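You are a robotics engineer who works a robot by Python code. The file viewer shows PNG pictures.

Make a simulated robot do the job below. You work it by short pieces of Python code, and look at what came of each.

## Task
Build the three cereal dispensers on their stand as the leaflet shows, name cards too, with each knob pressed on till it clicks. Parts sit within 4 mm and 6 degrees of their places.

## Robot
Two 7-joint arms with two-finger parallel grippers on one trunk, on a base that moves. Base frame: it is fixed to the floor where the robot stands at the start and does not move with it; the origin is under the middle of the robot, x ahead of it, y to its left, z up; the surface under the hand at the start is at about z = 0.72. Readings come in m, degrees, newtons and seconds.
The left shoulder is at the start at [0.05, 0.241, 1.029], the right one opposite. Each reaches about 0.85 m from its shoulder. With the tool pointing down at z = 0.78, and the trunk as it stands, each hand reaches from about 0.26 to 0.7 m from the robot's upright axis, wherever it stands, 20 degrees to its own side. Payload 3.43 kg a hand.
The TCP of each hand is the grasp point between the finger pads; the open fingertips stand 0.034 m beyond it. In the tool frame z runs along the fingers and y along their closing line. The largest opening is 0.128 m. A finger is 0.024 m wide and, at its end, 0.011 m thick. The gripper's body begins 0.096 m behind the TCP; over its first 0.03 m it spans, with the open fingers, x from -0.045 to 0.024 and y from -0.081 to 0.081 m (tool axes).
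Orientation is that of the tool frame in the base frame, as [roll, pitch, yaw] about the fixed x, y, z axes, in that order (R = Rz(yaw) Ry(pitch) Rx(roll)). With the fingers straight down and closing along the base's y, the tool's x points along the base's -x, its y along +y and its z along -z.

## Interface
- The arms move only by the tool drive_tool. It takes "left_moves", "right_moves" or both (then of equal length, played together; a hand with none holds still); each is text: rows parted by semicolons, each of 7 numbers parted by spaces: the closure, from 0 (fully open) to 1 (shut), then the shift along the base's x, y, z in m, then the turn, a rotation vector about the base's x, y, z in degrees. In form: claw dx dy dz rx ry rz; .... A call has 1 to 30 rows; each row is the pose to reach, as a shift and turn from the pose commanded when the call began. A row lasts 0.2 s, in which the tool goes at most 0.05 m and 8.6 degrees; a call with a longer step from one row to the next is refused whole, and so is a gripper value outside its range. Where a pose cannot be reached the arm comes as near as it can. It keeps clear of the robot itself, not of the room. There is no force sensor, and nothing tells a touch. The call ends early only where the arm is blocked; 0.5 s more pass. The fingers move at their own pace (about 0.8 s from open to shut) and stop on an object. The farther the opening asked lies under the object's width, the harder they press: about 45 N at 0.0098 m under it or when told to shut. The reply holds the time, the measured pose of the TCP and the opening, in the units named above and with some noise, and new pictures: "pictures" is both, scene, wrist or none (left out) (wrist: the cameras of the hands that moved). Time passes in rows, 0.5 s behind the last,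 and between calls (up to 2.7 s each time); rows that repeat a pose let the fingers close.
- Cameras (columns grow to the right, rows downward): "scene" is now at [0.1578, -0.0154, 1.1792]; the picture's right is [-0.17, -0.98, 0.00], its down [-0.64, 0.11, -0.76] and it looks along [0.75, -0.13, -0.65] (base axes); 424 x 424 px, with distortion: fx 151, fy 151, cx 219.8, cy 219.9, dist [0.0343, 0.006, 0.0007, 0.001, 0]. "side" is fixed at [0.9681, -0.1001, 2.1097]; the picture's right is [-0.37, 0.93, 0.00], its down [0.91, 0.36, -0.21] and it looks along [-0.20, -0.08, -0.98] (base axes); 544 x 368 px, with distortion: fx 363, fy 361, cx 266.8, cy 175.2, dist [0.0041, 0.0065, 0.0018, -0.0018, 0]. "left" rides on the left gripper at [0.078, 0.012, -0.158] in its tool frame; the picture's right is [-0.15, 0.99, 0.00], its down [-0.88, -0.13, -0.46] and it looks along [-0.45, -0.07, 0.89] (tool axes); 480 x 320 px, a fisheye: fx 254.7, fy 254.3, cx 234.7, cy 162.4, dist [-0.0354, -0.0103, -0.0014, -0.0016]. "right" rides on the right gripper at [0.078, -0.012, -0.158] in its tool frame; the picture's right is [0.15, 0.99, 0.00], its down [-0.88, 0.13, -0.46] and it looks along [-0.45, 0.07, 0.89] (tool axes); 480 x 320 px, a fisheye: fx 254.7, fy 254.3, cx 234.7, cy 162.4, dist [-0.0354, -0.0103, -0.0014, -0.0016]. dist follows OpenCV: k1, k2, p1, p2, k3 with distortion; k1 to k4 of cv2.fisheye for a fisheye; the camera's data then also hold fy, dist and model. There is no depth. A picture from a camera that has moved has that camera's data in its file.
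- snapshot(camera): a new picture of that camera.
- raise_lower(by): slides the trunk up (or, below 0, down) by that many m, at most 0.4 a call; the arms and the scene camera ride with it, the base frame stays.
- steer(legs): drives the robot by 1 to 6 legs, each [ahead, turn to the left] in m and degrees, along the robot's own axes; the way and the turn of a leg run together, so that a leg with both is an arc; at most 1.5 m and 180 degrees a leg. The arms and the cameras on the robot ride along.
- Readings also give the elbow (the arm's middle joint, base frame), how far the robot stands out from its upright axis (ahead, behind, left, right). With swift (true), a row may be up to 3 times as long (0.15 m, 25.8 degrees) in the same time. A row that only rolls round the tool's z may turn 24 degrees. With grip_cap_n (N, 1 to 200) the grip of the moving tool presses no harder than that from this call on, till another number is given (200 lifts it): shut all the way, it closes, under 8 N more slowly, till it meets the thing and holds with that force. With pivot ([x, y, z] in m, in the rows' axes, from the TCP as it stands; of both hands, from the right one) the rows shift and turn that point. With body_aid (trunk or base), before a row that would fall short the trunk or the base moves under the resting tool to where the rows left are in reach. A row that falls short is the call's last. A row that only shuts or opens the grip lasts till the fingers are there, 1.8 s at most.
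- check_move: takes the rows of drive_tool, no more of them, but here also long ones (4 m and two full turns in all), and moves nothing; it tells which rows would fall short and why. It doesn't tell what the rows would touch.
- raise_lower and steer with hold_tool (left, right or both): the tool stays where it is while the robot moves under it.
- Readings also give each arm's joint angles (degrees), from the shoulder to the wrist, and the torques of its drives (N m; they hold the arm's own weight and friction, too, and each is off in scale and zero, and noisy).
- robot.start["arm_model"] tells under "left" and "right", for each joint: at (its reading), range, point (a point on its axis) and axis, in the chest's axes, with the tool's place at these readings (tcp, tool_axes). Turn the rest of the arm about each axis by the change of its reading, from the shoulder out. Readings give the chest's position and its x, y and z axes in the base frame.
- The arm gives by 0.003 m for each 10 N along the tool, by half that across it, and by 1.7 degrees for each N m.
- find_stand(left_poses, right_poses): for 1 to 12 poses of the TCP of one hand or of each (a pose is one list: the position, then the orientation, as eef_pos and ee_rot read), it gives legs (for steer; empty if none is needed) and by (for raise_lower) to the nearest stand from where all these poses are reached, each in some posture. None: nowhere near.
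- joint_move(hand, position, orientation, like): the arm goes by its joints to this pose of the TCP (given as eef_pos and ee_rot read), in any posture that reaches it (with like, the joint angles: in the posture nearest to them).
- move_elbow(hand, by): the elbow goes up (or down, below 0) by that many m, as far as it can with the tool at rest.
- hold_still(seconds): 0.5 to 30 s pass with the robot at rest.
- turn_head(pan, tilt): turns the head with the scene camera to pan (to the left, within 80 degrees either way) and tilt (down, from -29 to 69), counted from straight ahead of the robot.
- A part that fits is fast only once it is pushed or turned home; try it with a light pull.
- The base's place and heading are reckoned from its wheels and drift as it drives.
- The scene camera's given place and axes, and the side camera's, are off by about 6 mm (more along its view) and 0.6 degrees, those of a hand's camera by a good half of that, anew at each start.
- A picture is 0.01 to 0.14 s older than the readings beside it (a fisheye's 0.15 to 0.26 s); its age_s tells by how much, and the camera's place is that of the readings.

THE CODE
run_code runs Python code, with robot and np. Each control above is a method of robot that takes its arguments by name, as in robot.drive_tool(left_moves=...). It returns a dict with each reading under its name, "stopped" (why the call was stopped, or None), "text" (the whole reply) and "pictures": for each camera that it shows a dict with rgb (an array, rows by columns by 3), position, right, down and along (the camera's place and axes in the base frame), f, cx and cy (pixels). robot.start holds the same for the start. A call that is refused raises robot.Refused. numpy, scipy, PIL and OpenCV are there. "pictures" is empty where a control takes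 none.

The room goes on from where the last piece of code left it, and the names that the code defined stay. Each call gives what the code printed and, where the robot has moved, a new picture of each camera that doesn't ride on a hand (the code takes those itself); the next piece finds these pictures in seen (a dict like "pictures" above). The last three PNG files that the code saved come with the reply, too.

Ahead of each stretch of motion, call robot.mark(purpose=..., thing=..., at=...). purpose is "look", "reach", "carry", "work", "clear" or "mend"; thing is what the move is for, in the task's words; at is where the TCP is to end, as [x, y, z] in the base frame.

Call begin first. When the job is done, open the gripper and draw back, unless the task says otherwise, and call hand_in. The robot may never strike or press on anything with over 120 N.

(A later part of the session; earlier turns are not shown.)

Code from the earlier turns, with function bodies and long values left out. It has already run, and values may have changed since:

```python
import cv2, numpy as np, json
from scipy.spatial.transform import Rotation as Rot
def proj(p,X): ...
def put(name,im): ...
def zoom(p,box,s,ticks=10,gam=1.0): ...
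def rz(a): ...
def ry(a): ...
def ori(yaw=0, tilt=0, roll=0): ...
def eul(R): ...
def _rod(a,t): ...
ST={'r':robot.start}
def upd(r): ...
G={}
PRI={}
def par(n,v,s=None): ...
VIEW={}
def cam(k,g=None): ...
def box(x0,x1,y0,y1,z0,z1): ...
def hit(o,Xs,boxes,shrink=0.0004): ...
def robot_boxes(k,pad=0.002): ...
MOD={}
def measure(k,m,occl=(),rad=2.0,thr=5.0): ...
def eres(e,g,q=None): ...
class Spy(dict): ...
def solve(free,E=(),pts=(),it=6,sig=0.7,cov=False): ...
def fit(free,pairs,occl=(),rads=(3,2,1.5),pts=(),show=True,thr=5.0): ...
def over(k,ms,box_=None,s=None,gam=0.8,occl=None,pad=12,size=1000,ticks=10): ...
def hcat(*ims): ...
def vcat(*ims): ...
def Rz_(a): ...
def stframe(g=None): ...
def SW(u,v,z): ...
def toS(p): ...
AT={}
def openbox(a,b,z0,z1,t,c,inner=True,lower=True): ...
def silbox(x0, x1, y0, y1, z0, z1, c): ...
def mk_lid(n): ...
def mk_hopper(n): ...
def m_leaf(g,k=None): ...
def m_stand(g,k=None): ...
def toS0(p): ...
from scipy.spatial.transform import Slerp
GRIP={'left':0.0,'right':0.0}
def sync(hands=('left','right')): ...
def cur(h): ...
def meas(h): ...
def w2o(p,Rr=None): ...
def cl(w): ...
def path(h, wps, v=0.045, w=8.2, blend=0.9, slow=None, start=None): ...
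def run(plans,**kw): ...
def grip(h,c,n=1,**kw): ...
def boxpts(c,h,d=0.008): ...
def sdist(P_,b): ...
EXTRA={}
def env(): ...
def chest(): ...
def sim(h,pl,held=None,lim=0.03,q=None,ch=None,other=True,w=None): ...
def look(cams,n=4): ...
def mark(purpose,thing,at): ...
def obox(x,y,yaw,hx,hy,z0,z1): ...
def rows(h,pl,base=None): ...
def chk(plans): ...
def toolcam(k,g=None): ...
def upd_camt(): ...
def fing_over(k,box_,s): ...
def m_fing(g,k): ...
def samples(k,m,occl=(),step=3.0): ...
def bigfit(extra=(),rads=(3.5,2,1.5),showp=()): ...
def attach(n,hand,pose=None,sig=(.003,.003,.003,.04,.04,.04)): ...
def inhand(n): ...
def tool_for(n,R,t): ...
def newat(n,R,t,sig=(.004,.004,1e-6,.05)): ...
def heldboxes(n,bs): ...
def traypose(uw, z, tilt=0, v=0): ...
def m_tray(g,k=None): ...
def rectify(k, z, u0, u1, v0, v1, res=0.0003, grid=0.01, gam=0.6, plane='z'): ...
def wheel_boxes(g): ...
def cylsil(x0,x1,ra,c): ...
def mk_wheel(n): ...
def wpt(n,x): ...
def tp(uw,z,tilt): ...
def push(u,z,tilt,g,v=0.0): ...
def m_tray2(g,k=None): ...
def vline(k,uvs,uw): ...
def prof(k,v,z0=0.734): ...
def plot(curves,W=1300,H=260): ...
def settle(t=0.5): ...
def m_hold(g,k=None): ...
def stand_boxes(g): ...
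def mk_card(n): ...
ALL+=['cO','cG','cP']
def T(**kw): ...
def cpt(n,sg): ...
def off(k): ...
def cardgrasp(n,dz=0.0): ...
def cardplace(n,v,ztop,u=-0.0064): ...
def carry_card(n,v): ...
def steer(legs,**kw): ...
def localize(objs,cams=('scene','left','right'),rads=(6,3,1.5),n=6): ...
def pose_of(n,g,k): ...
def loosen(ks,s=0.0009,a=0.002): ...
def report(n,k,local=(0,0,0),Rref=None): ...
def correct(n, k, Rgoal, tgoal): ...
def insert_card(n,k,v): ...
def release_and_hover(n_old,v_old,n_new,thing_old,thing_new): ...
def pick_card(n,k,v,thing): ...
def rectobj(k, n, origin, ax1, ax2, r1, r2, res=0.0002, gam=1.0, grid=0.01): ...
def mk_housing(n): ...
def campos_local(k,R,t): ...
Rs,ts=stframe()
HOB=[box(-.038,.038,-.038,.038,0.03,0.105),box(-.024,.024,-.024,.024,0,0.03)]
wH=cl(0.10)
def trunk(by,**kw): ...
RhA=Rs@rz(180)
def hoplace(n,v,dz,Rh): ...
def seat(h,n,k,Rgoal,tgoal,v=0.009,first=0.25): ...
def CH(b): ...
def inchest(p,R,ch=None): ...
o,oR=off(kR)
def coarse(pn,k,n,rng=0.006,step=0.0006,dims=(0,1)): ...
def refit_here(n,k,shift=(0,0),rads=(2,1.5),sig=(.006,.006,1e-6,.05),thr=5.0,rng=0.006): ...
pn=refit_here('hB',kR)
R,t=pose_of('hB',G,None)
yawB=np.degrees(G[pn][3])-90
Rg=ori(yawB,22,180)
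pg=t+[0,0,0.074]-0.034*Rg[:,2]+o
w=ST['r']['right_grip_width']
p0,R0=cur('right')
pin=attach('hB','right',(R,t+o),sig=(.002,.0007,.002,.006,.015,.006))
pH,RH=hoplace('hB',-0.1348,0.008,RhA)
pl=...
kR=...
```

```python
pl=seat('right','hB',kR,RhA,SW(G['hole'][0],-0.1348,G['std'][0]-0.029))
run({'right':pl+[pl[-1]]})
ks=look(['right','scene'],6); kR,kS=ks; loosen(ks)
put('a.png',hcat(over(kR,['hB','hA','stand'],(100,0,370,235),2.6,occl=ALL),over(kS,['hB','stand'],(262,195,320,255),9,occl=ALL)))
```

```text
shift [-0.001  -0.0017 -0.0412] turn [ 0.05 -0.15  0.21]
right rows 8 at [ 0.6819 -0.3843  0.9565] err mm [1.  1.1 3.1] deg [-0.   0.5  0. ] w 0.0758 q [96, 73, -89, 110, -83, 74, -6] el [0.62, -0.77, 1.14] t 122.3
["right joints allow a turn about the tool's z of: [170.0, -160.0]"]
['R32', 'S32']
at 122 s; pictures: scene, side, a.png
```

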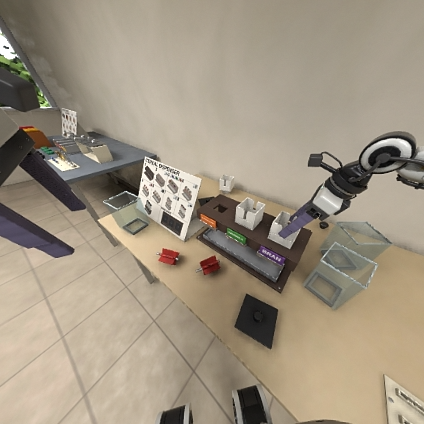

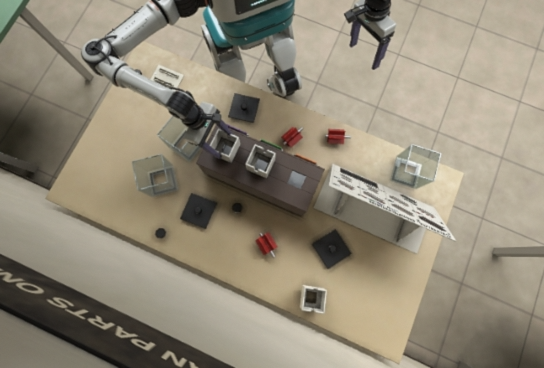

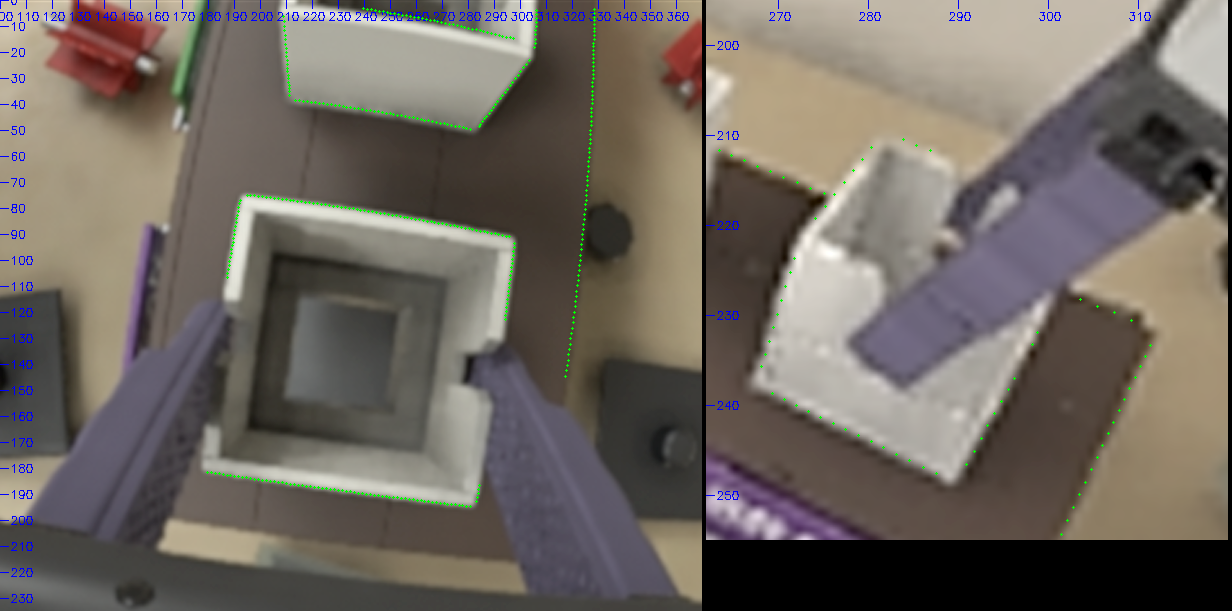

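```python
def crop_at(k,P_,r,s,gam=0.5):
    u,v=proj(cam(k),P_)[0]; im=zoom(VIEW[k]['p'],(int(u-r),int(v-r),int(u+r),int(v+r)),s,5 if r<20 else 10,gam); cv2.putText(im,k,(im.shape[1]-40,im.shape[0]-5),0,0.5,(255,0,0),1); return im
kB=np.array([1.039,-0.498,0.738]); kC=np.array([0.846,-0.272,0.738]); k1=np.array([0.488,-0.8665,0.738])
put('a.png',vcat(hcat(crop_at('R30',kB,22,8),crop_at('R30',kC,16,11),crop_at('R31',kC,16,11),crop_at('R29',kC,16,11)),hcat(crop_at('R21',k1,22,8),crop_at('R18',k1,22,8),crop_at('R13',k1,22,8),crop_at('S31',kB,8,22))))
```

```text
at 122 s; pictures: a.png
```

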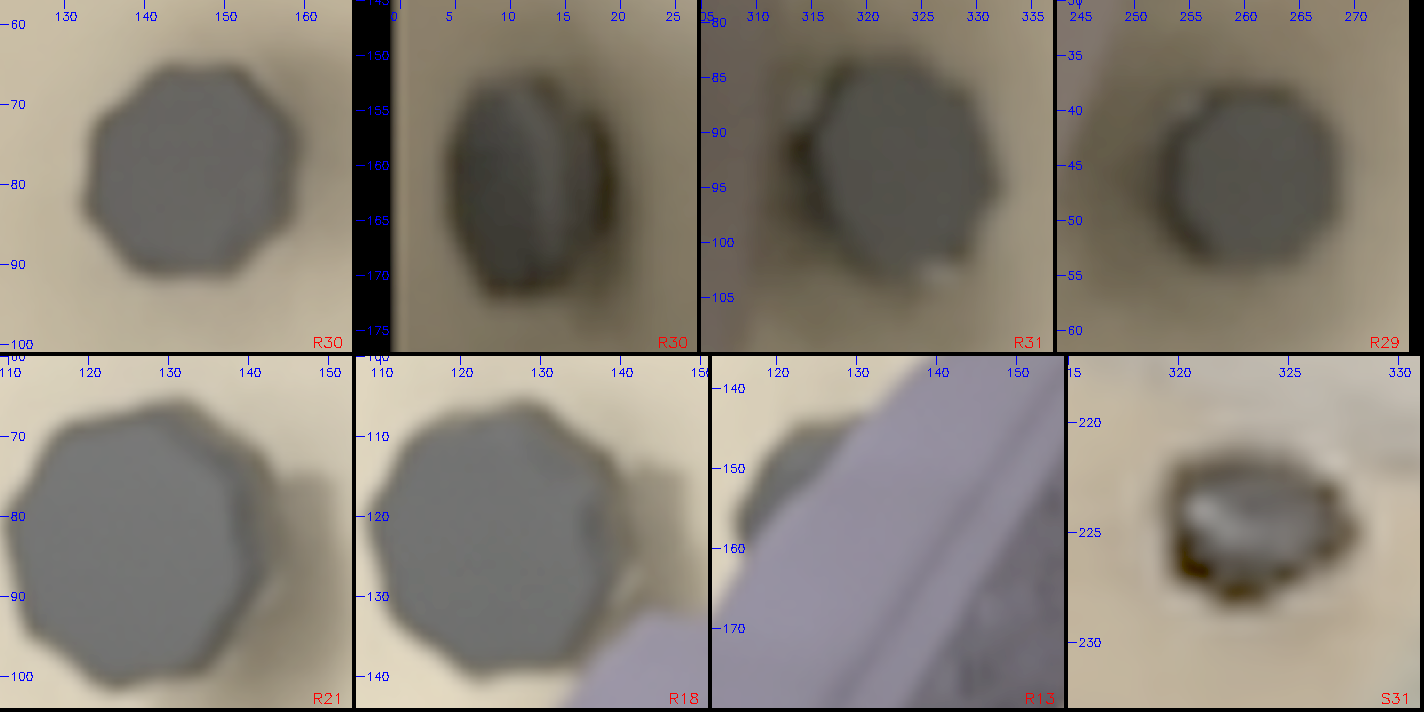

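```python
par('knd',[0.0175,0.017,0.028,0.010],[.002,.004,.004,.003])   # apothem, cap bottom, top, stem radius
def mk_knob(n):
    def f(g,k=None):
        a,zc,h,rs=g['knd']; R,t=pose_of(n,g,k); c=campos_local(k,R,t); r=a/np.cos(np.pi/8); s=[]
        an=np.arange(9)*np.pi/4-np.pi/8; Vx=np.stack([r*np.cos(an),r*np.sin(an)],1)
        vis=[c[0]*np.cos(i*np.pi/4)+c[1]*np.sin(i*np.pi/4)>0.0175 for i in range(8)]
        for i in range(8):
            for z,capvis in((h,c[2]>0.028),(zc,c[2]<0.017)):
                p=(*Vx[i],z); s.append((p,(*Vx[i+1],z)) if vis[i]!=capvis else (p,p))
            p=(*Vx[i],zc); s.append((p,(*Vx[i],h)) if vis[i]!=vis[i-1] else (p,p))
        d=np.hypot(c[0],c[1])
        if d>0.05:
            a0=np.arctan2(c[1],c[0]); aa=a0+np.linspace(-np.pi/2,np.pi/2,5); Q=np.stack([rs*np.cos(aa),rs*np.sin(aa),0*aa],1)
            s+=[(Q[i],Q[i+1]) for i in range(4)]+[(Q[i],Q[i]+[0,0,zc]) for i in(0,4)]
        bx=[(R@np.array([0,0,(zc+h)/2])+t,R@Rz_(i*np.pi/4),np.array([a,a*0.414,(h-zc)/2])) for i in range(4)]+[(R@np.array([0,0,zc/2])+t,R,np.array([rs*.75,rs*.75,zc/2]))]
        return np.array(s,float)@R.T+t,bx
    MOD[n]=f
KN=['k1','kB','kC']
for n,p,y in(('k1',k1,20),('kB',kB,5),('kC',kC,0)):
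    par(n,[p[0],p[1],0,np.radians(y)],[.01,.01,1e-6,.5]); mk_knob(n); EXTRA.pop(n,None)
ALL+=KN
kp={'k1':['R21','R18','R1','R0','S0','D0'],'kB':['R30','S31','S29','D0','S2'],'kC':['R30','R31','R32','R29','D0']}
for k in('R30','R31','R32','R29','R21','R18'): PRI['v_'+k]=(G['v_'+k].copy(),np.array([.001]*3+[.002]*3))
for n in KN:
    best=None
    for y in(0,15,30):
        G[n][3]=np.radians(y); PRI[n][0][3]=G[n][3]
        E=fit([n],[(kp[n][0] if n!='kC' else 'R31',n)],ALL,rads=(3,2,1.5),show=False); sc=np.abs(eres(E[0],G)).mean()
        if best is None or sc<best[0]: best=(sc,G[n].copy())
    G[n]=best[1]
E=fit(['knd']+KN+['v_'+k for k in('R30','R31','R32','R29','R21','R18')],[(k,n) for n in KN for k in kp[n]],ALL,rads=(2,1.5,1.5))
def ov_at(k,n,r,s):
    u,v=proj(cam(k),pose_of(n,G,k)[1]+[0,0,0.018])[0]; return over(k,[n],(int(u-r),int(v-r),int(u+r),int(v+r)),s,0.5,occl=ALL)
put('a.png',hcat(ov_at('R30','kB',20,7),ov_at('R30','kC',14,10),ov_at('R31','kC',14,10),ov_at('R21','k1',20,7),ov_at('S0','k1',12,11),ov_at('R0','k1',10,14)))
print([np.degrees(G[n][3]) for n in KN])
```

```text
knd [0.0178 0.0136 0.0239 0.0116] sd [0.0002 0.001  0.0009 0.0007]
k1 [ 0.488  -0.8699  0.      0.2088] sd [0.0004 0.0007 0.     0.0419]
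kB [ 1.0408 -0.4986  0.      0.2586] sd [0.0008 0.0006 0.     0.0842]
kC [ 0.8461 -0.2714  0.      0.4035] sd [0.0008 0.0008 0.     0.1335]
R21/k1:26,0.16 R18/k1:18,0.11 R1/k1:12,0.28 R0/k1:14,0.32 S0/k1:11,0.15 D0/k1:12,0.10 R30/kB:18,0.14 S31/kB:13,0.31 S29/kB:13,0.20 D0/kB:8,0.20 S2/kB:8,0.16 R30/kC:13,0.17 R31/kC:9,0.34 R32/kC:8,0.34 R29/kC:10,0.45 D0/kC:8,0.15
[np.float64(11.963300567309748), np.float64(14.814130391628533), np.float64(23.119761251335497)]
at 122 s; pictures: a.png
```

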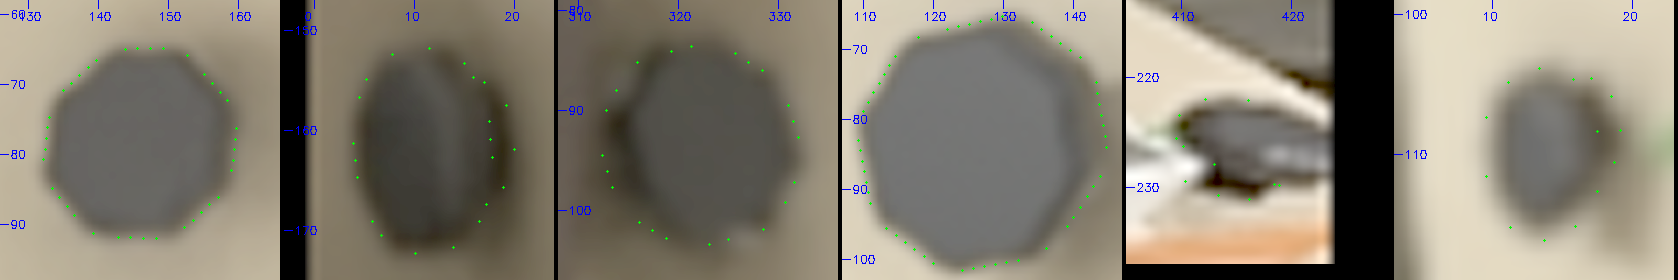

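```python
newat('hB',RhA,SW(G['hole'][0],-0.1348,G['std'][0]-0.029),sig=(.002,.002,.001,.03))
def knobgrasp(n,head,tilt,roll=180):
    R,t=pose_of(n,G,None); Rk=ori(head,tilt,roll); d=Rk[:,2]
    ztip=0.0048+0.012*np.sin(np.radians(tilt)); s=(0.0188-ztip)/np.cos(np.radians(tilt))
    return t+[0,0,0.0188]+d*(s-0.034),Rk
wK=cl(0.056); p0,R0=cur('right'); cp,cR=chest(); hd=np.degrees(np.arctan2(cR[1,0],cR[0,0])); print(cp,hd)
g0=GRIP['right']; GRIP['right']=wH
for dz,dh,head,tilt in[(0,0,5,30),(-0.06,0,5,28),(-0.06,0,8,30),(-0.03,9,5,26)]:
    pk,Rk=knobgrasp('kB',head,tilt); print(dz,dh,head,tilt)
    pl=path('right',[(p0-0.06*R0[:,2],R0,wH,0.025),((0.86,-0.44,1.0),rz(35)@Rk,wK),(pk+[-0.01,0.005,0.12],Rk,wK),(pk+[0,0,0.05],Rk,wK,0.03),(pk,Rk,wK)])
    sim('right',pl,ch=CH((cp[0],cp[1],hd+dh,cp[2]+dz)),other=False)
GRIP['right']=g0
```

```text
[ 0.1275 -0.5058  1.1289] 45.680832340240485
0 0 5 30
right n 19 ikerr 0.0008@18 margin 6 j4@18 qend [71, 35, -84, 8, -95, 45, 16] el [0.63, -0.57, 1.05] | finger-table 5@18, finger-kB 9@17, finger-hB 10@2, body-gF 12@18, arm-gF 29@18
   max step [4, 6, 2, 12, 4, 4, 7] min [71, 35, -90, 8, -107, 45, -6] max [100, 77, -84, 110, -81, 81, 36]
-0.06 0 5 28
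right n 19 ikerr 0.0000@18 margin 20 j4@18 qend [78, 44, -88, 22, -98, 54, 23] el [0.64, -0.61, 1.02] | finger-table 5@18, finger-kB 9@18, finger-hB 10@2, body-gF 18@18
   max step [6, 5, 4, 12, 4, 9, 5] min [78, 44, -91, 22, -104, 54, -6] max [108, 73, -82, 110, -76, 90, 31]
-0.06 0 8 30
right n 19 ikerr 0.0000@3 margin 25 j6@3 qend [78, 48, -89, 31, -100, 51, 25] el [0.64, -0.64, 1.02] | finger-table 5@18, finger-kB 9@18, finger-hB 11@2, body-gF 11@18, arm-gF 27@18
   max step [6, 5, 4, 10, 4, 9, 4] min [78, 48, -90, 31, -105, 51, -6] max [107, 74, -82, 110, -76, 90, 30]
-0.03 9 5 26
right n 19 ikerr 0.0000@4 margin 25 j6@3 qend [72, 61, -87, 34, -97, 52, 27] el [0.66, -0.62, 1.05] | finger-table 5@18, finger-kB 9@17, finger-hB 10@2, body-gF 24@18
   max step [4, 15, 3, 11, 4, 7, 5] min [72, 61, -89, 34, -105, 52, -6] max [104, 90, -79, 116, -78, 90, 33]
at 122 s; pictures: none, as the robot has not moved
```

```python
pk,Rk=knobgrasp('kB',6,28)
g0=GRIP['right']; GRIP['right']=wH
pl=[(p0,R0,wH)]+path('right',[(p0-0.06*R0[:,2]+[0,0,0.01],R0,wH,0.025),((0.86,-0.45,1.02),rz(35)@Rk,wK),(pk+[-0.01,0.005,0.18],Rk,wK),(pk+[0,0,0.125],Rk,wK,0.03)]); GRIP['right']=g0
sim('right',pl)
if chk({'right':pl}):
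    mark('reach','knob',pk)
    run({'right':pl})
    trunk(-0.07)
    ks=look(['right','scene'],6); kR,kS=ks; loosen(ks)
    pn=refit_here('kB',kR,sig=(.006,.006,1e-6,.3)); print(np.degrees(G[pn][3]),off(kR)[0])
    put('a.png',hcat(over(kR,['kB','lB','gF'],(80,40,380,240),3.5,occl=ALL),over(kS,['hB','hA'],(225,180,320,260),5,occl=ALL)))
```

```text
right n 19 ikerr 0.0000@18 margin 29 j4@18 qend [85, 48, -88, 31, -102, 61, 25] el [0.65, -0.63, 1.11] | finger-hB 11@2
   max step [3, 6, 2, 13, 3, 3, 5] min [85, 48, -89, 31, -105, 61, -7] max [101, 77, -83, 110, -80, 83, 30]
check: every row is in reach
right rows 19 at [ 1.0285 -0.4998  0.8869] err mm [-0.8  0.   0.4] deg [-0.2  0.1 -0. ] w 0.056 q [86, 49, -91, 33, -101, 61, 27] el [0.65, -0.64, 1.11] t 126.9
["right joints allow a turn about the tool's z of: [140.0, -200.0]"]
left [0.2654, -0.0518, 1.0225] [-170.1, -1.8, -34.2] w 0.0999 q [126.8, 50.3, -98.1, 109.8, -69.8, 96.2, -20.7] el [-0.05, -0.0261, 1.1857]
right [1.0318, -0.497, 0.8173] [179.8, -27.9, 6.4] w 0.056 q [86.5, 49.2, -91.6, 32.5, -100.0, 60.4, 26.8] el [0.6505, -0.6372, 1.0488]
base [0.1324, -0.512, 46.0] chest [0.132, -0.509, 1.0618] t 128.3 head [-10.0, 40.5]
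['R33', 'S33']
coarse [-0.0006  0.0006]
at21_kB [ 1.0402 -0.4981  0.      0.2586] sd [0.0002 0.0002 0.     0.0476]
R33/kB:29,0.42
14.8192125712927 [ 0.0019 -0.0004  0.0006]
at 128 s; pictures: scene, side, a.png
```

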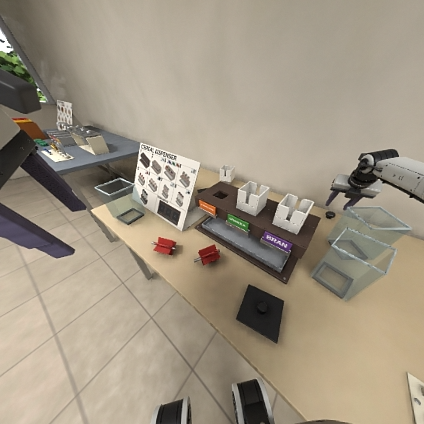

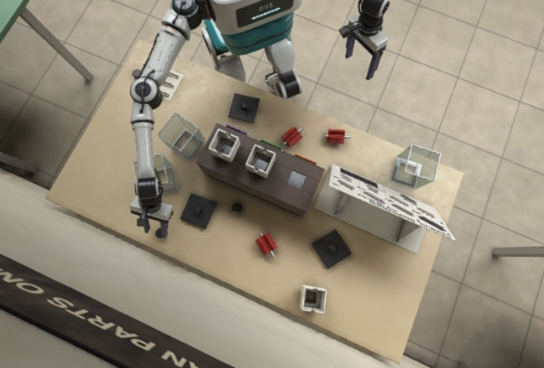

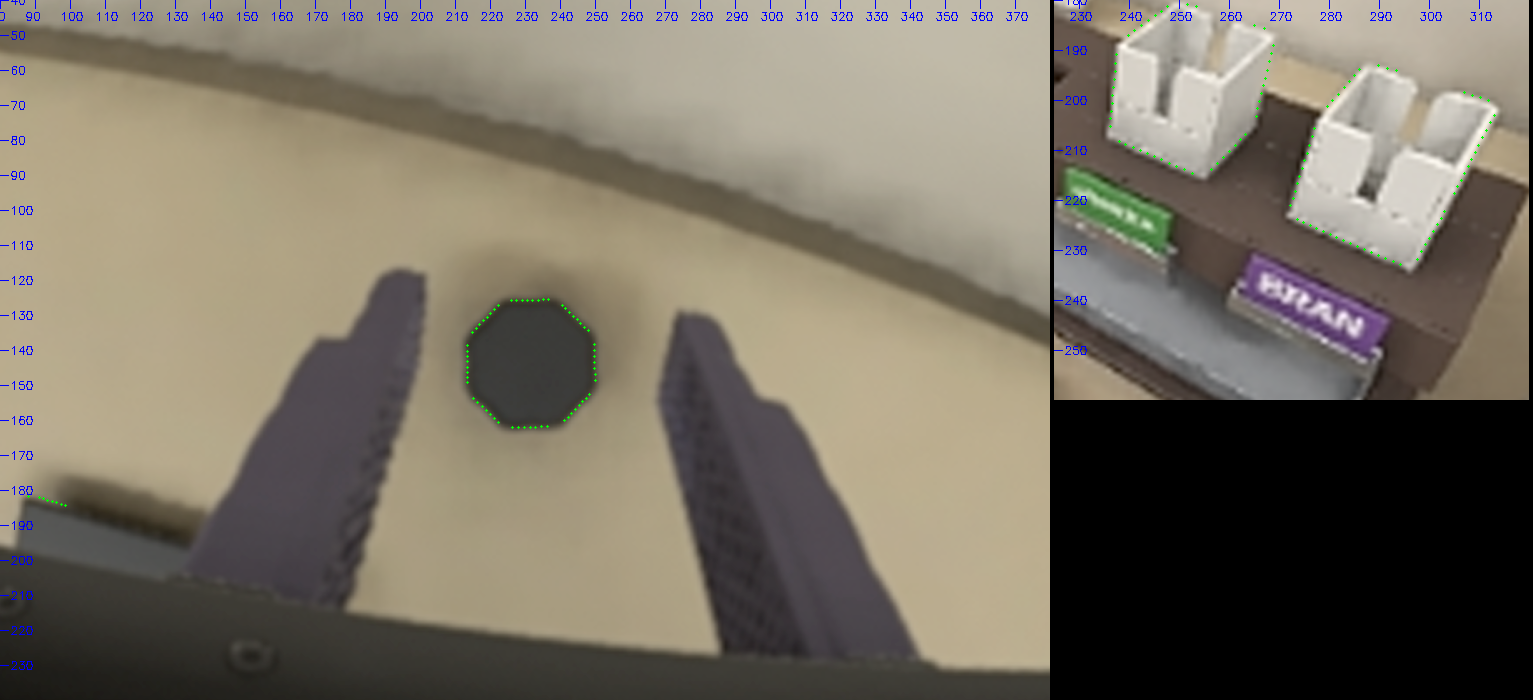

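```python
G['knd'][0]=0.018; o,oR=off(kR); o[2]=0
pk,Rk=knobgrasp('kB',9,27.5); pk=pk+o
pl=path('right',[(pk+[0,0,0.025],Rk,wK,0.018),(pk,Rk,wK,0.012)],blend=0.7); sim('right',pl)
if chk({'right':pl}):
    run({'right':pl+[(pk,Rk,1.0)]},grip_cap_n=30)
    p0,R0=cur('right'); R,t=pose_of('kB',G,None)
    pin=attach('kB','right',(rz(9),t+o),sig=(.002,.0007,.002,.01,.03,.02))
    ks=look(['right'],6); kR=ks[0]
    put('a.png',over(kR,['kB'],(170,90,310,210),5,0.6,occl=ALL))
```

```text
right n 6 ikerr 0.0000@5 margin 21 j4@5 qend [79, 45, -88, 23, -96, 54, 18] el [0.64, -0.62, 1.02] | finger-table 5@5, finger-kB 9@4, body-gF 19@5
   max step [2, 1, 1, 3, 1, 2, 3] min [79, 45, -92, 23, -100, 54, 18] max [86, 49, -88, 32, -96, 60, 27]
check: every row is in reach
right rows 7 at [ 1.0295 -0.5001  0.7613] err mm [-1.4  0.2 -0.2] deg [ 0.2 -0.3 -0. ] w 0.0383 q [79, 46, -89, 25, -96, 54, 19] el [0.65, -0.62, 1.02] t 131.2
["right joints allow a turn about the tool's z of: [150.0, -190.0]"]
['R34']
at 131 s; pictures: scene, side, a.png
```

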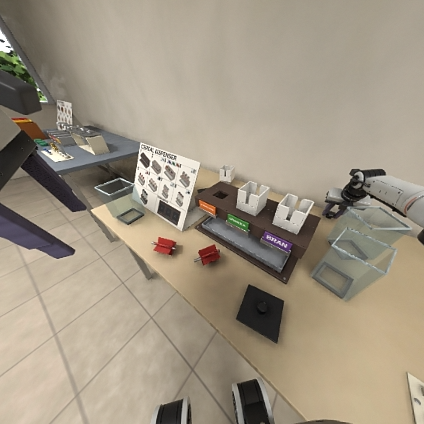

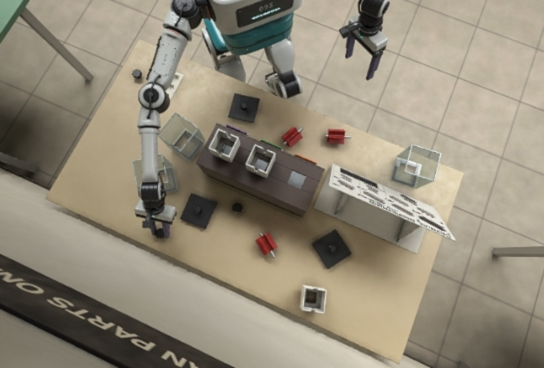

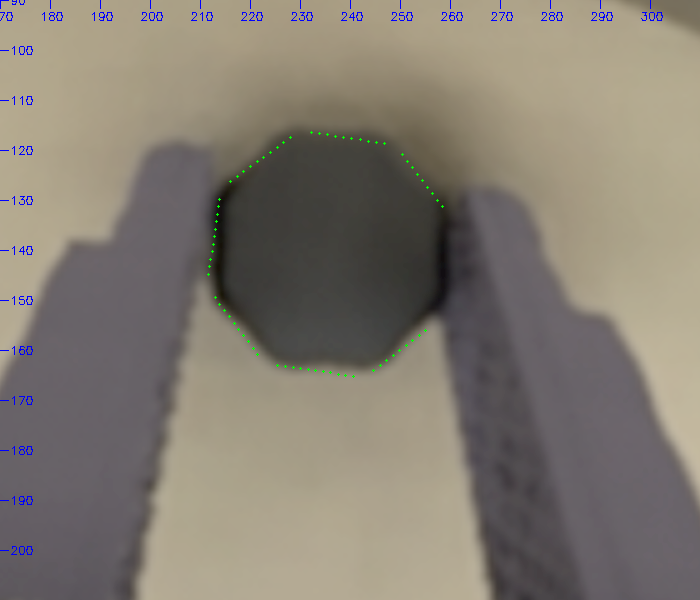

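```python
KNB=[box(-.018,.018,-.018,.018,0.0136,0.024),box(-.011,.011,-.011,.011,0,0.0136)]
p0,R0=cur('right'); pT,RT=inchest((0.50,-0.29,1.035),ori(0,55,0))
Rm=Slerp([0,1],Rot.from_matrix(np.array([R0,RT])))
print(np.degrees(Rot.from_matrix(RT@R0.T).magnitude()))
Ra=ori(15,30,-140); Rb=ori(30,42,-70)
pl=path('right',[(p0+[0,0,0.04],R0,1,0.022),(p0+[-0.015,0.01,0.15],R0,1),((0.90,-0.44,1.0),Ra,1),((0.78,-0.39,1.04),Rb,1),(pT,RT,1)])
sim('right',pl,heldboxes('kB',KNB),w=0.038,lim=0.04); ok=chk({'right':pl})
```

```text
152.625027906472
right n 33 ikerr 0.0000@0 margin 12 j4@32 qend [113, 74, -90, 132, -118, 74, -118] el [0.61, -0.78, 1.1] | held-table 5@0, finger-table 10@0, body-gF 22@0, arm-gF 37@0
   max step [5, 3, 1, 8, 2, 5, 7] min [79, 45, -92, 24, -118, 54, -118] max [115, 74, -89, 132, -96, 86, 25]
check: every row is in reach
at 131 s; pictures: scene, side
```

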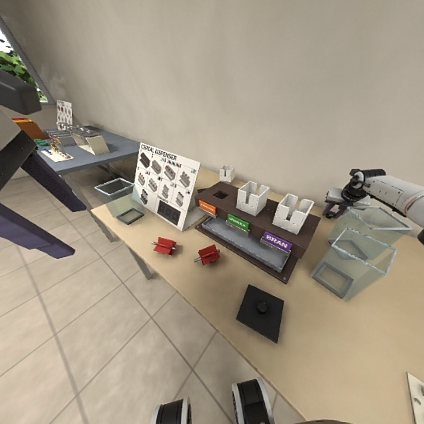

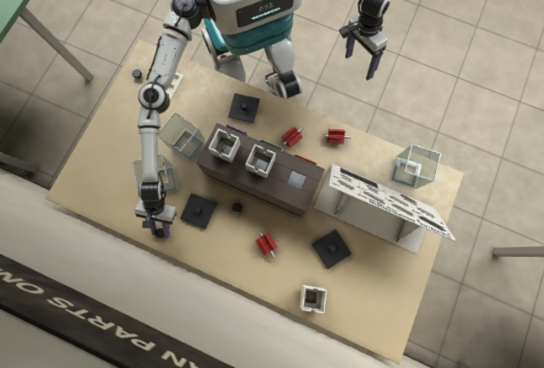

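```python
pT,RT=inchest((0.52,-0.29,1.035),ori(0,52,-8))
pl=path('right',[(p0+[0,0,0.035],R0,1,0.025),(p0+[-0.015,0.01,0.15],rz(8)@R0,1,0.048),((0.90,-0.44,1.0),Ra,1,0.048),((0.79,-0.39,1.04),Rb,1,0.048),(pT,RT,1,0.048)],w=8.45,blend=0.7)
sim('right',pl,heldboxes('kB',KNB),w=0.038,lim=0.04)
assert chk({'right':pl})
mark('carry','knob',pT)
run({'right':pl})
ks=look(['right','side'],4)
put('a.png',hcat(over(ks[0],['kB'],(170,90,310,210),4,0.6,occl=ALL),crop_at(ks[1],pose_of('kB',G,None)[1],30,8,0.7)))
```

```text
right n 30 ikerr 0.0000@0 margin 18 j4@29 qend [113, 70, -90, 126, -115, 74, -113] el [0.62, -0.76, 1.11] | held-table 7@0, finger-table 12@0, body-gF 23@0, arm-gF 39@0
   max step [5, 3, 1, 9, 2, 5, 7] min [79, 45, -92, 24, -115, 54, -113] max [115, 71, -89, 126, -96, 86, 20]
check: every row is in reach
right rows 30 at [ 0.698  -0.3366  1.0361] err mm [-2.1  0.4  1.1] deg [-0.1  0.2 -0.2] w 0.0383 q [116, 70, -94, 127, -115, 73, -111] el [0.63, -0.76, 1.12] t 137.8
["right joints allow a turn about the tool's z of: [290.0, -60.0]"]
['R35', 'D35']
at 138 s; pictures: scene, side, a.png
```

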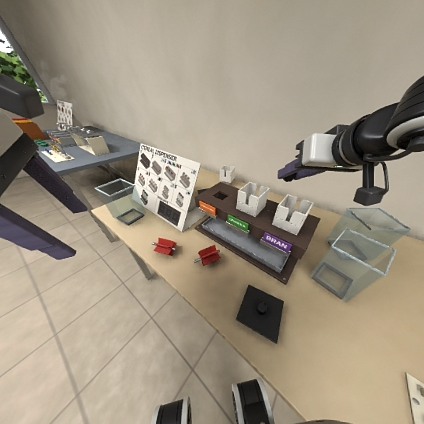

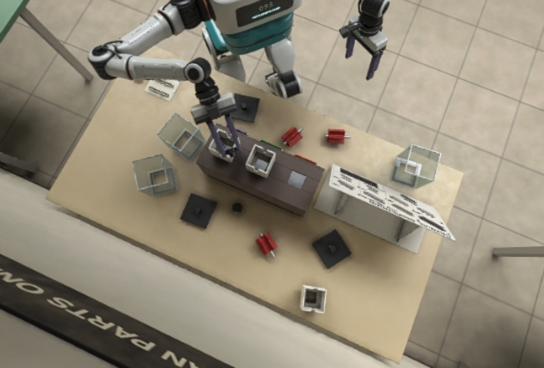

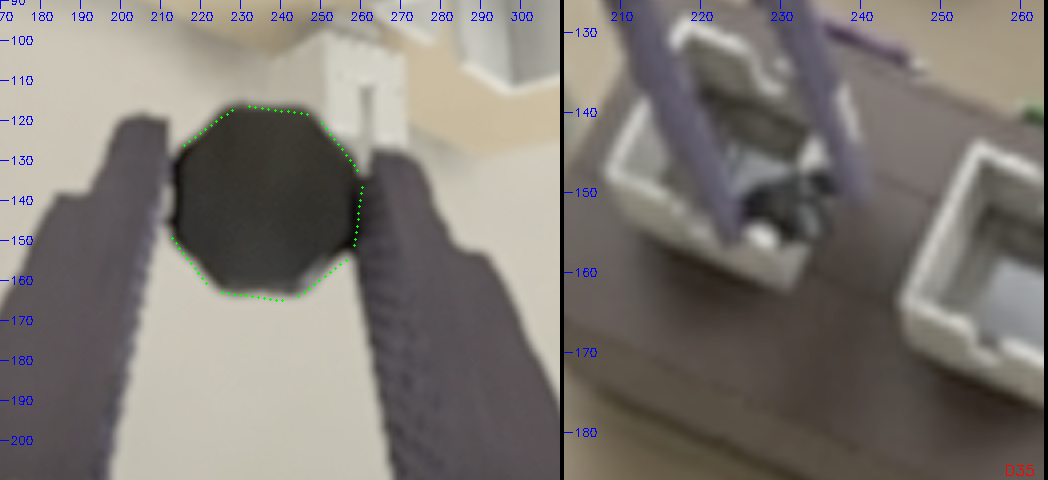

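```python
R,t=pose_of('hC',G,None); yawC=np.degrees(G['hC'][3])
Rg=ori(yawC,24,180); pgC=t+[0,0,0.072]-0.034*Rg[:,2]
mark('reach','housing',pgC)
trunk(0.08)
steer([[-0.05,42],[0.445,0],[0,-97],[0.034,-41]])
```

```text
left [0.2672, -0.0509, 1.1001] [-170.1, -1.8, -34.1] w 0.0999 q [126.6, 50.4, -98.1, 110.0, -69.9, 96.1, -20.5] el [-0.0489, -0.0222, 1.2674]
right [0.7001, -0.3357, 1.1143] [169.8, 51.0, -147.4] w 0.0383 q [118.0, 70.1, -95.9, 126.4, -114.3, 72.8, -111.2] el [0.6215, -0.7554, 1.1979]
base [0.1324, -0.512, 46.0] chest [0.1318, -0.5084, 1.1409] t 139.4 head [-10.0, 40.5]
left [0.6075, -0.3033, 1.1012] [-170.1, -1.8, -129.8] w 0.0999 q [126.5, 50.3, -97.8, 109.9, -69.9, 96.2, -20.6] el [0.6686, 0.0062, 1.2617]
right [0.2812, -0.7076, 1.1159] [169.8, 51.1, 117.0] w 0.0383 q [117.8, 70.1, -95.6, 126.3, -114.2, 72.9, -111.3] el [-0.132, -0.5885, 1.1969]
base [0.1686, -0.1217, -49.7] chest [0.1652, -0.1249, 1.1421] t 150.0 head [-10.0, 40.5]
at 150 s; pictures: scene, side
```

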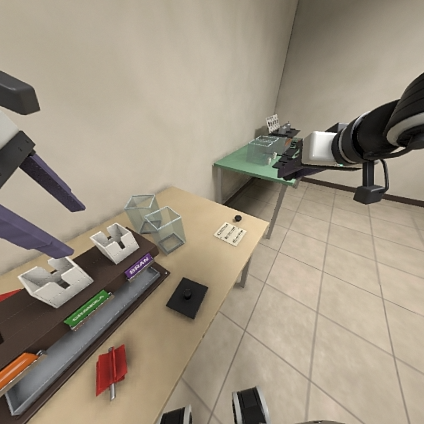

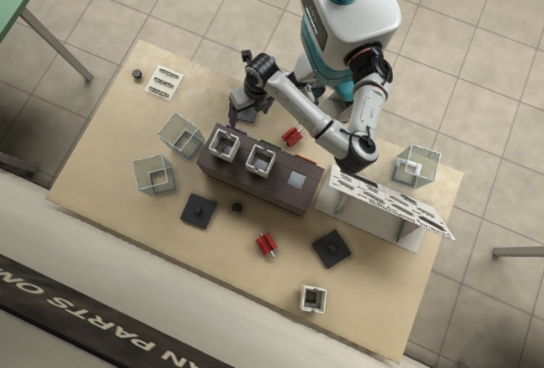

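```python
r=upd(robot.turn_head(pan=42,tilt=42))
ks=localize(['stand','hold','lA','w1','w2','hA','hB','cO','cG','cP'],cams=('scene','left'),rads=(8,5,3,2,1.5)); kS,kL=ks
put('a.png',hcat(over(kL,['stand','hA','hB','lA','w1','w2','lB','kC'],(0,0,480,240),2,occl=ALL,ticks=20),over(kS,['stand','hA','hB','lA','w2','w1','hC'],(130,140,330,350),3.2,occl=ALL,ticks=20)))
```

```text
['S36', 'L36']
e4 [-0.0026  0.0016  0.0033] sd [0.0005 0.0005 0.0013]
S36/stand:81,0.11 S36/hold:34,0.18 S36/lA:41,0.07 S36/w1:1,1.31 S36/w2:34,0.24 S36/hA:22,0.10 S36/hB:19,0.07 S36/cO:9,0.20 S36/cG:9,0.20 S36/cP:8,0.15 L36/stand:131,0.17 L36/hold:30,0.46 L36/lA:29,0.55 L36/w1:50,0.23 L36/w2:58,0.24 L36/hA:63,0.17 L36/hB:59,0.14 L36/cG:8,0.13 L36/cP:20,0.22
at 152 s; pictures: scene, side, a.png
```

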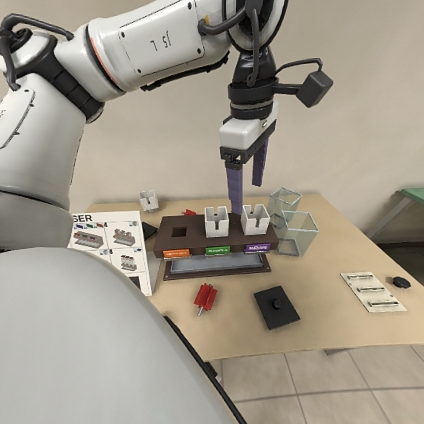

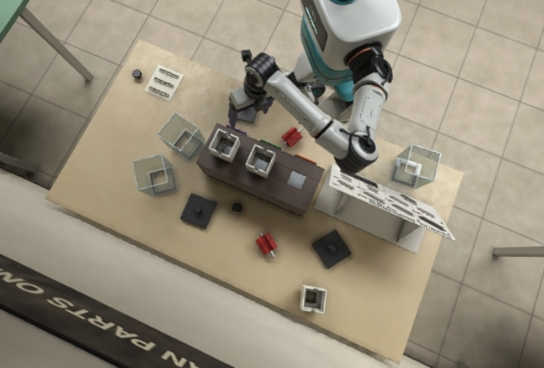

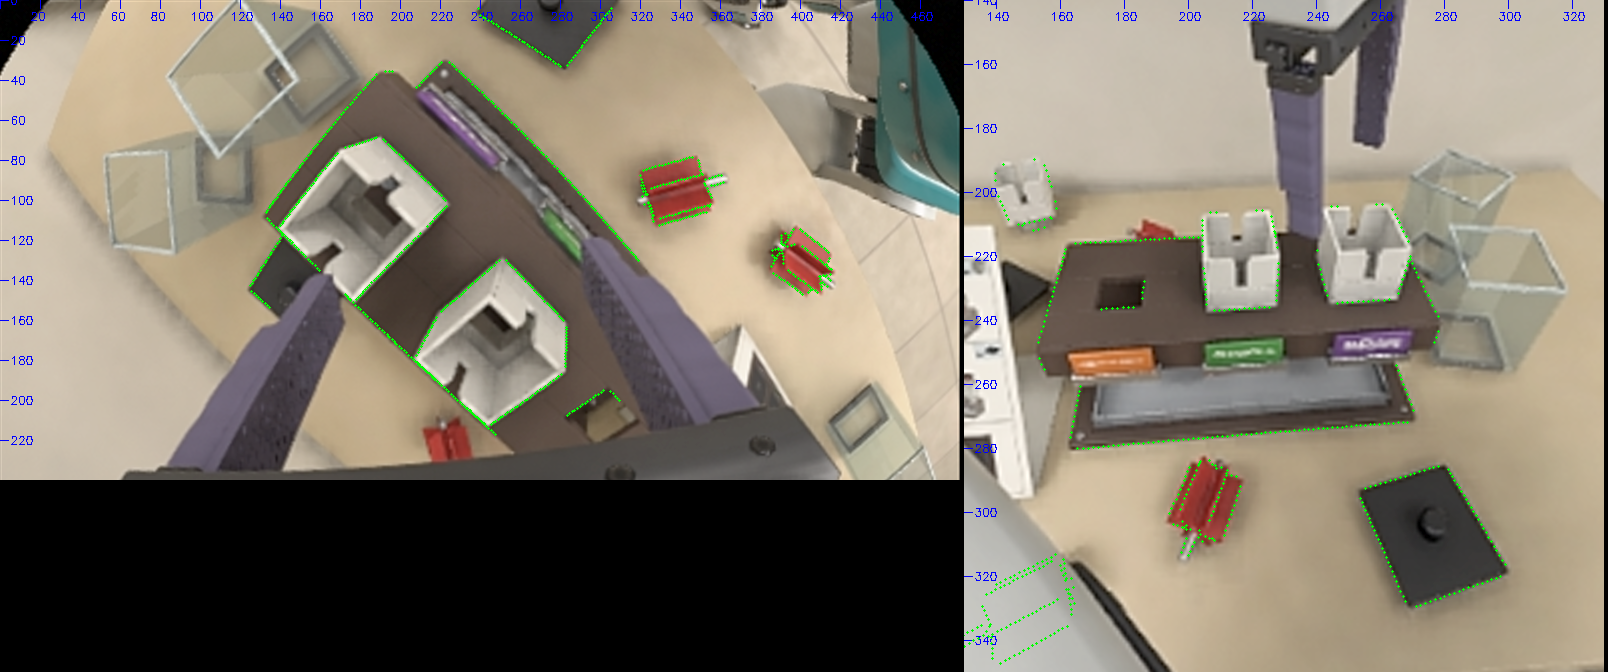

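```python
def m_leaf(g,k=None):
    R=rz(-2.7); c=np.array([0.631,0.2095,0.856]); o=np.array([0.553,0.2115,0.72])
    bs=[(c,R@ry(30),np.array([.004,.211,.151])),(o+R@np.array([0.10,0,0.002]),R,np.array([.1,.21,.002]))]
    bs+=[(o+R@np.array([0.135,v,0.07]),R,np.array([.045,.003,.07])) for v in(-0.126,0.126)]
    return np.zeros((0,2,3)),bs
MOD['leaf']=m_leaf
print(T(S0=(186.3,160.3),D0=(328.7,184.8)),T(S0=(41,162.8),D0=(455.5,240.3)),[ (lambda b:b[0]+b[1]@np.array([0,s*.211,.151]))(m_leaf(G)[1][0]) for s in(-1,1)])
print(chest()[0]+chest()[1]@[0.05,0.241,0])
fit(['hC'],[(kS,'hC'),('D0','hC'),('S2','hC'),('S29','hC')],ALL+['leaf'],rads=(2,1.5))
R,t=pose_of('hC',G,None); yawC=np.degrees(G['hC'][3])
Rg=ori(yawC,25,180); pg=t+[0,0,0.074]-0.034*Rg[:,2]
p0,R0=cur('left'); print(eul(R0),eul(Rg))
pl=path('left',[((0.80,-0.17,1.07),ori(-10,15,130),wH),((0.96,0.0,1.0),ori(8,24,172),wH,0.035),(pg-0.11*Rg[:,2]+[0.02,-0.01,0.0],Rg,wH,0.03),(pg-0.065*Rg[:,2]+[0.01,0,0.0],Rg,wH,0.02)],w=8.45)
sim('left',pl+path('left',[(pg,Rg,wH,0.018)],start=pl[-1][:2]),lim=0.07); chk({'left':pl+[(pg,Rg,wH)]})
```

```text
(array([ 0.6935, -0.0015,  0.9838]), [0.001, 0.001]) (array([0.7122, 0.4171, 0.985 ]), [0.0006, 0.0006]) [array([ 0.6965, -0.0048,  0.9868]), array([0.7164, 0.4167, 0.9868])]
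[ 0.3779 -0.0065  1.1421]
hC [1.0457 0.1022 0.     0.2265] sd [0.0007 0.0006 0.     0.0234]
S36/hC:15,0.43 D0/hC:22,0.15 S2/hC:11,0.31 S29/hC:13,0.47
[-170.1, -1.8, -129.61] [180.0, -25.0, 12.98]
left n 31 ikerr 0.0000@8 margin 13 j6@8 qend [77, 80, -98, 49, -93, 52, 36] el [0.65, 0.14, 1.12] | finger-hC 11@26, arm-leaf 61@30, finger-hA 69@8, finger-table 69@30
   max step [3, 4, 1, 4, 3, 4, 4] min [77, 50, -103, 49, -109, 52, -21] max [127, 89, -98, 111, -70, 102, 42]
check: every row is in reach
at 152 s; pictures: scene, side
```

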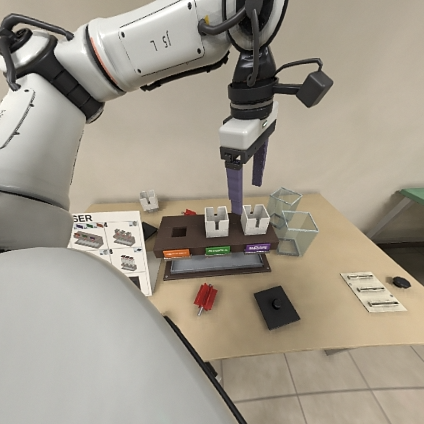

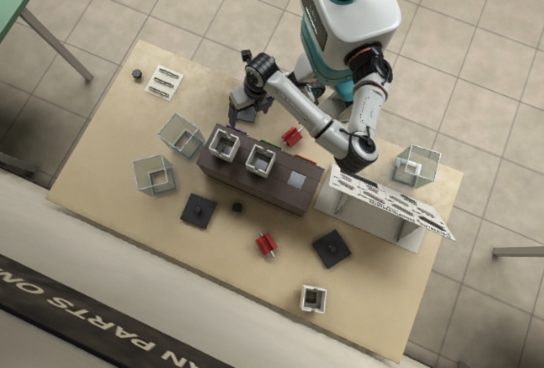

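```python
Rg=ori(yawC,21,180); pg=t+[0,0,0.074]-0.034*Rg[:,2]
pl=path('left',[((0.84,-0.20,1.06),ori(-15,12,135),wH),((0.99,-0.03,0.99),ori(5,19,172),wH,0.035),(pg+[-0.012,-0.012,0.105],Rg,wH,0.03),(pg+[-0.01,0,0.06],Rg,wH,0.02)],w=8.45)
sim('left',pl+path('left',[(pg,Rg,wH,0.018)],start=pl[-1][:2]),lim=0.07)
if chk({'left':pl+[(pg,Rg,wH)]}):
    mark('reach','housing',pg)
    run({'left':pl+[pl[-1]]})
    ks=look(['left'],6); kL=ks[0]; loosen(ks)
    pn=refit_here('hC',kL,rng=0.008); print(off(kL)[0],Rot.from_matrix(off(kL)[1]).as_rotvec(degrees=True))
    put('a.png',over(kL,['hC','w3','lC'],(130,30,480,240),3.2,occl=ALL,ticks=20))
```

```text
left n 31 ikerr 0.0000@6 margin 17 j6@6 qend [76, 76, -96, 39, -87, 57, 28] el [0.66, 0.12, 1.12] | finger-hC 11@27, arm-leaf 63@30, cam-wall 64@30, finger-hA 68@7, finger-table 70@30
   max step [3, 3, 1, 5, 3, 3, 4] min [76, 50, -105, 39, -102, 57, -21] max [126, 83, -96, 110, -70, 98, 34]
check: every row is in reach
left rows 26 at [1.023  0.0984 0.8861] err mm [-0.8 -1.1 -0.7] deg [-0.   0.1  0.2] w 0.0999 q [102, 82, -114, 50, -92, 64, 33] el [0.65, 0.14, 1.15] t 157.0
["left joints allow a turn about the tool's z of: [200.0, -140.0]"]
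['L37']
coarse [0.001 0.004]
at23_hC [1.0466 0.1064 0.     0.2419] sd [0.0001 0.0001 0.     0.0035]
L37/hC:78,0.17
[ 0.0017 -0.0006  0.0012] [-0.0474 -0.1566 -0.0608]
at 157 s; pictures: scene, side, a.png
```

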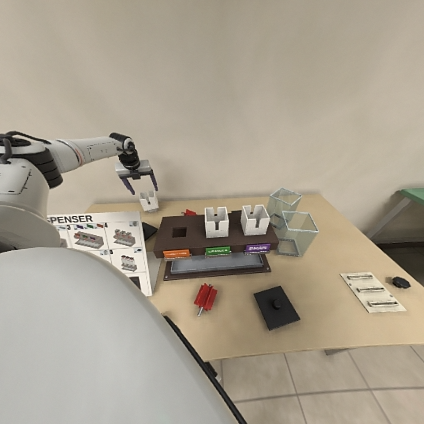

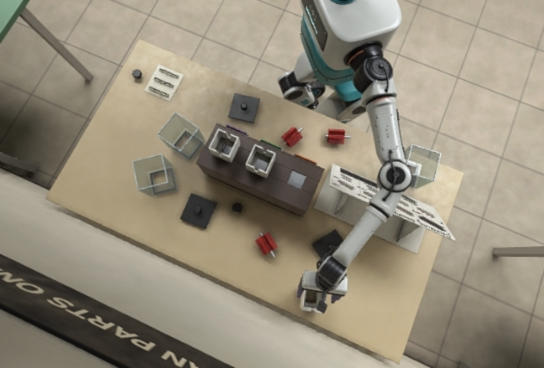

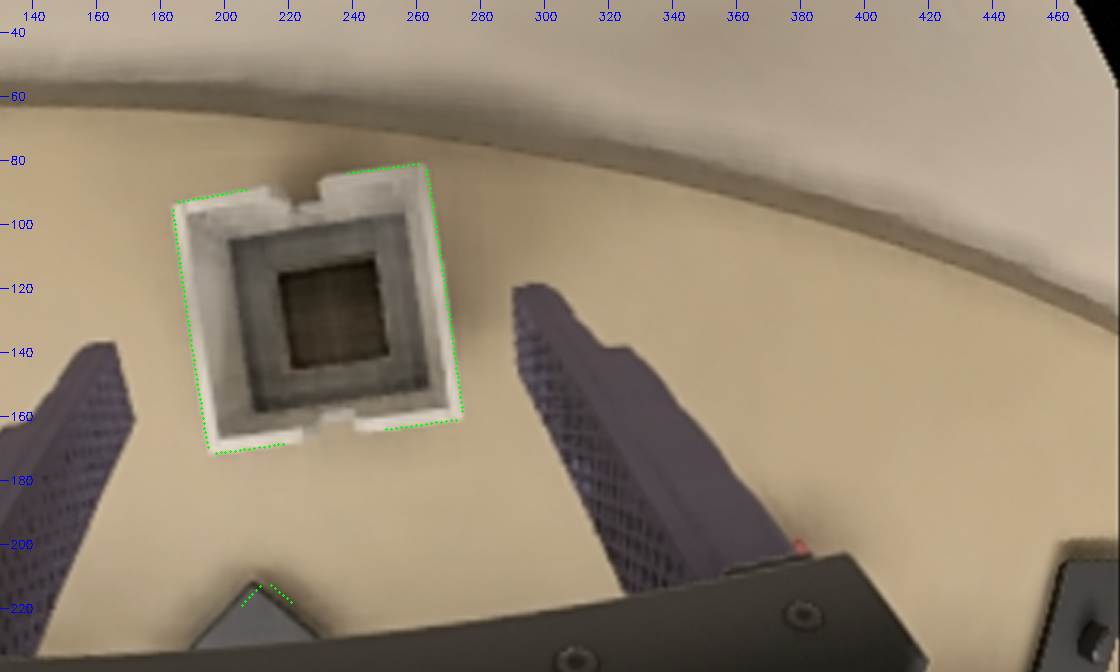

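```python
o,oR=off(kL); o[2]=0
R,t=pose_of('hC',G,None); yawC=np.degrees(G[pn][3])
Rg=ori(yawC,21,180); pg=t+[0,0,0.074]-0.034*Rg[:,2]+o
pl=path('left',[(pg,Rg,wH,0.016)],blend=0.7); sim('left',pl,lim=0.06)
run({'left':pl+[(pg,Rg,1.0)]},grip_cap_n=20)
w=ST['r']['left_grip_width']; assert 0.072<w<0.079,w
p0,R0=cur('left')
pin=attach('hC','left',(R,t+o),sig=(.002,.0007,.002,.006,.015,.006))
pH,RH=hoplace('hC',0.1348,0.008,Rs)
pl=path('left',[(p0+[0,0,0.04],R0,1,0.022),(p0+[-0.015,-0.06,0.14],rz(-5)@R0,1,0.035),((0.90,-0.10,1.02),rz(-12)@R0,1,0.035),(pH+[0.07,-0.01,0.035],RH,1,0.03),(pH+[0.005,0,0.022],RH,1,0.025),(pH,RH,1,0.015)],blend=0.75)
sim('left',pl,heldboxes('hC',HOB),w=0.076,lim=0.05); chk({'left':pl})
```

```text
left n 6 ikerr 0.0000@0 margin 35 j4@5 qend [81, 75, -105, 37, -82, 55, 28] el [0.66, 0.11, 1.12] | finger-hC 11@2
   max step [5, 2, 2, 3, 3, 2, 1] min [81, 75, -114, 37, -92, 55, 28] max [102, 82, -105, 50, -82, 64, 33]
left rows 7 at [1.0363 0.1031 0.8266] err mm [-0.2  0.2 -0.2] deg [-0.   0.2 -0.2] w 0.0756 q [87, 75, -115, 38, -78, 54, 27] el [0.67, 0.11, 1.12] t 160.4
["left joints allow a turn about the tool's z of: [200.0, -140.0]"]
left n 23 ikerr 0.0000@22 margin 4 j4@22 qend [103, 93, -84, 140, -97, 104, 91] el [0.62, 0.19, 1.15] | held-table 5@0, held-stand 8@22, finger-leaf 44@22, finger-hA 48@22, held-wall 49@0
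   max step [4, 2, 3, 8, 5, 5, 5] min [87, 75, -115, 38, -106, 54, 27] max [109, 93, -84, 140, -78, 106, 91]
check: every row is in reach
at 160 s; pictures: scene, side
```

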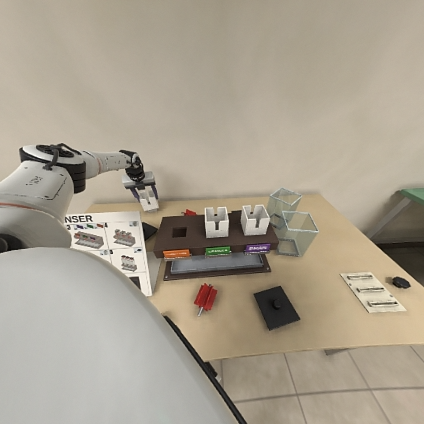

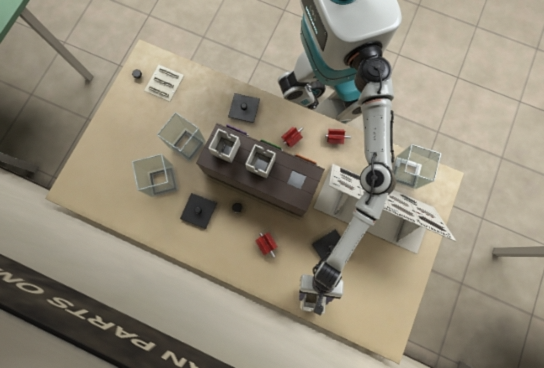

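```python
pl=path('left',[(p0+[0,0,0.04],R0,1,0.022),(p0+[-0.015,-0.06,0.14],rz(-5)@R0,1,0.035),((0.92,-0.10,1.02),rz(-12)@R0,1,0.035),((0.83,-0.115,1.025),RH,1,0.03)],blend=0.75)
sim('left',pl,heldboxes('hC',HOB),w=0.076,lim=0.05); assert chk({'left':pl})
mark('carry','housing',hoplace('hC',0.1348,-0.029,Rs)[0])
run({'left':pl})
steer([[0,38]],hold_tool='left')
r=upd(robot.turn_head(pan=2,tilt=42))
ks=localize(['stand','hold','lA','w1','w2','w3','hA','hB','cO','cG','cP','kC'],cams=('scene','left'),rads=(6,3,2,1.5)); kS,kL=ks
put('a.png',hcat(over(kL,['stand','hC','hA','w3','kC','lB','lC'],(0,0,480,240),2,occl=ALL,ticks=20),over(kS,['stand','hA','hB','lA','w2','w1','hC'],(130,140,330,350),3.2,occl=ALL,ticks=20)))
```

```text
left n 16 ikerr 0.0000@15 margin 16 j6@15 qend [108, 84, -90, 107, -103, 99, 66] el [0.64, 0.16, 1.16] | held-table 6@0, held-wall 49@0
   max step [4, 2, 3, 7, 5, 5, 4] min [87, 75, -115, 38, -106, 54, 27] max [108, 84, -90, 107, -78, 99, 66]
check: every row is in reach
left rows 16 at [ 0.8302 -0.1155  1.024 ] err mm [ 0.2 -0.5 -1. ] deg [-0.3  0.1  0.2] w 0.0755 q [124, 84, -108, 107, -102, 97, 67] el [0.64, 0.16, 1.17] t 164.0
["left joints allow a turn about the tool's z of: [230.0, -100.0]"]
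left [0.8323, -0.1166, 1.0234] [180.0, -20.9, -2.2] w 0.0755 q [108.9, 18.0, -104.2, 62.9, -87.1, 78.5, 53.8] el [0.5575, 0.119, 1.2331]
right [0.6153, -0.5122, 1.1148] [169.5, 51.2, 154.7] w 0.0383 q [117.0, 70.1, -94.4, 126.4, -114.3, 73.4, -111.2] el [0.2177, -0.6744, 1.1971]
base [0.1649, -0.1243, -11.5] chest [0.1658, -0.1253, 1.1389] t 170.3 head [42.1, 41.9]
['S38', 'L38']
e5 [-0.0042 -0.0024 -0.0032] sd [0.0006 0.0006 0.0013]
S38/stand:86,0.14 S38/hold:34,0.14 S38/lA:43,0.13 S38/w1:54,0.38 S38/w2:38,0.14 S38/w3:8,0.43 S38/hA:24,0.18 S38/hB:24,0.08 S38/cO:10,0.11 S38/cG:9,0.20 S38/cP:8,0.06 L38/stand:17,0.42 L38/w3:35,0.40 L38/hB:22,0.14 L38/kC:10,0.47
at 172 s; pictures: scene, side, a.png
```

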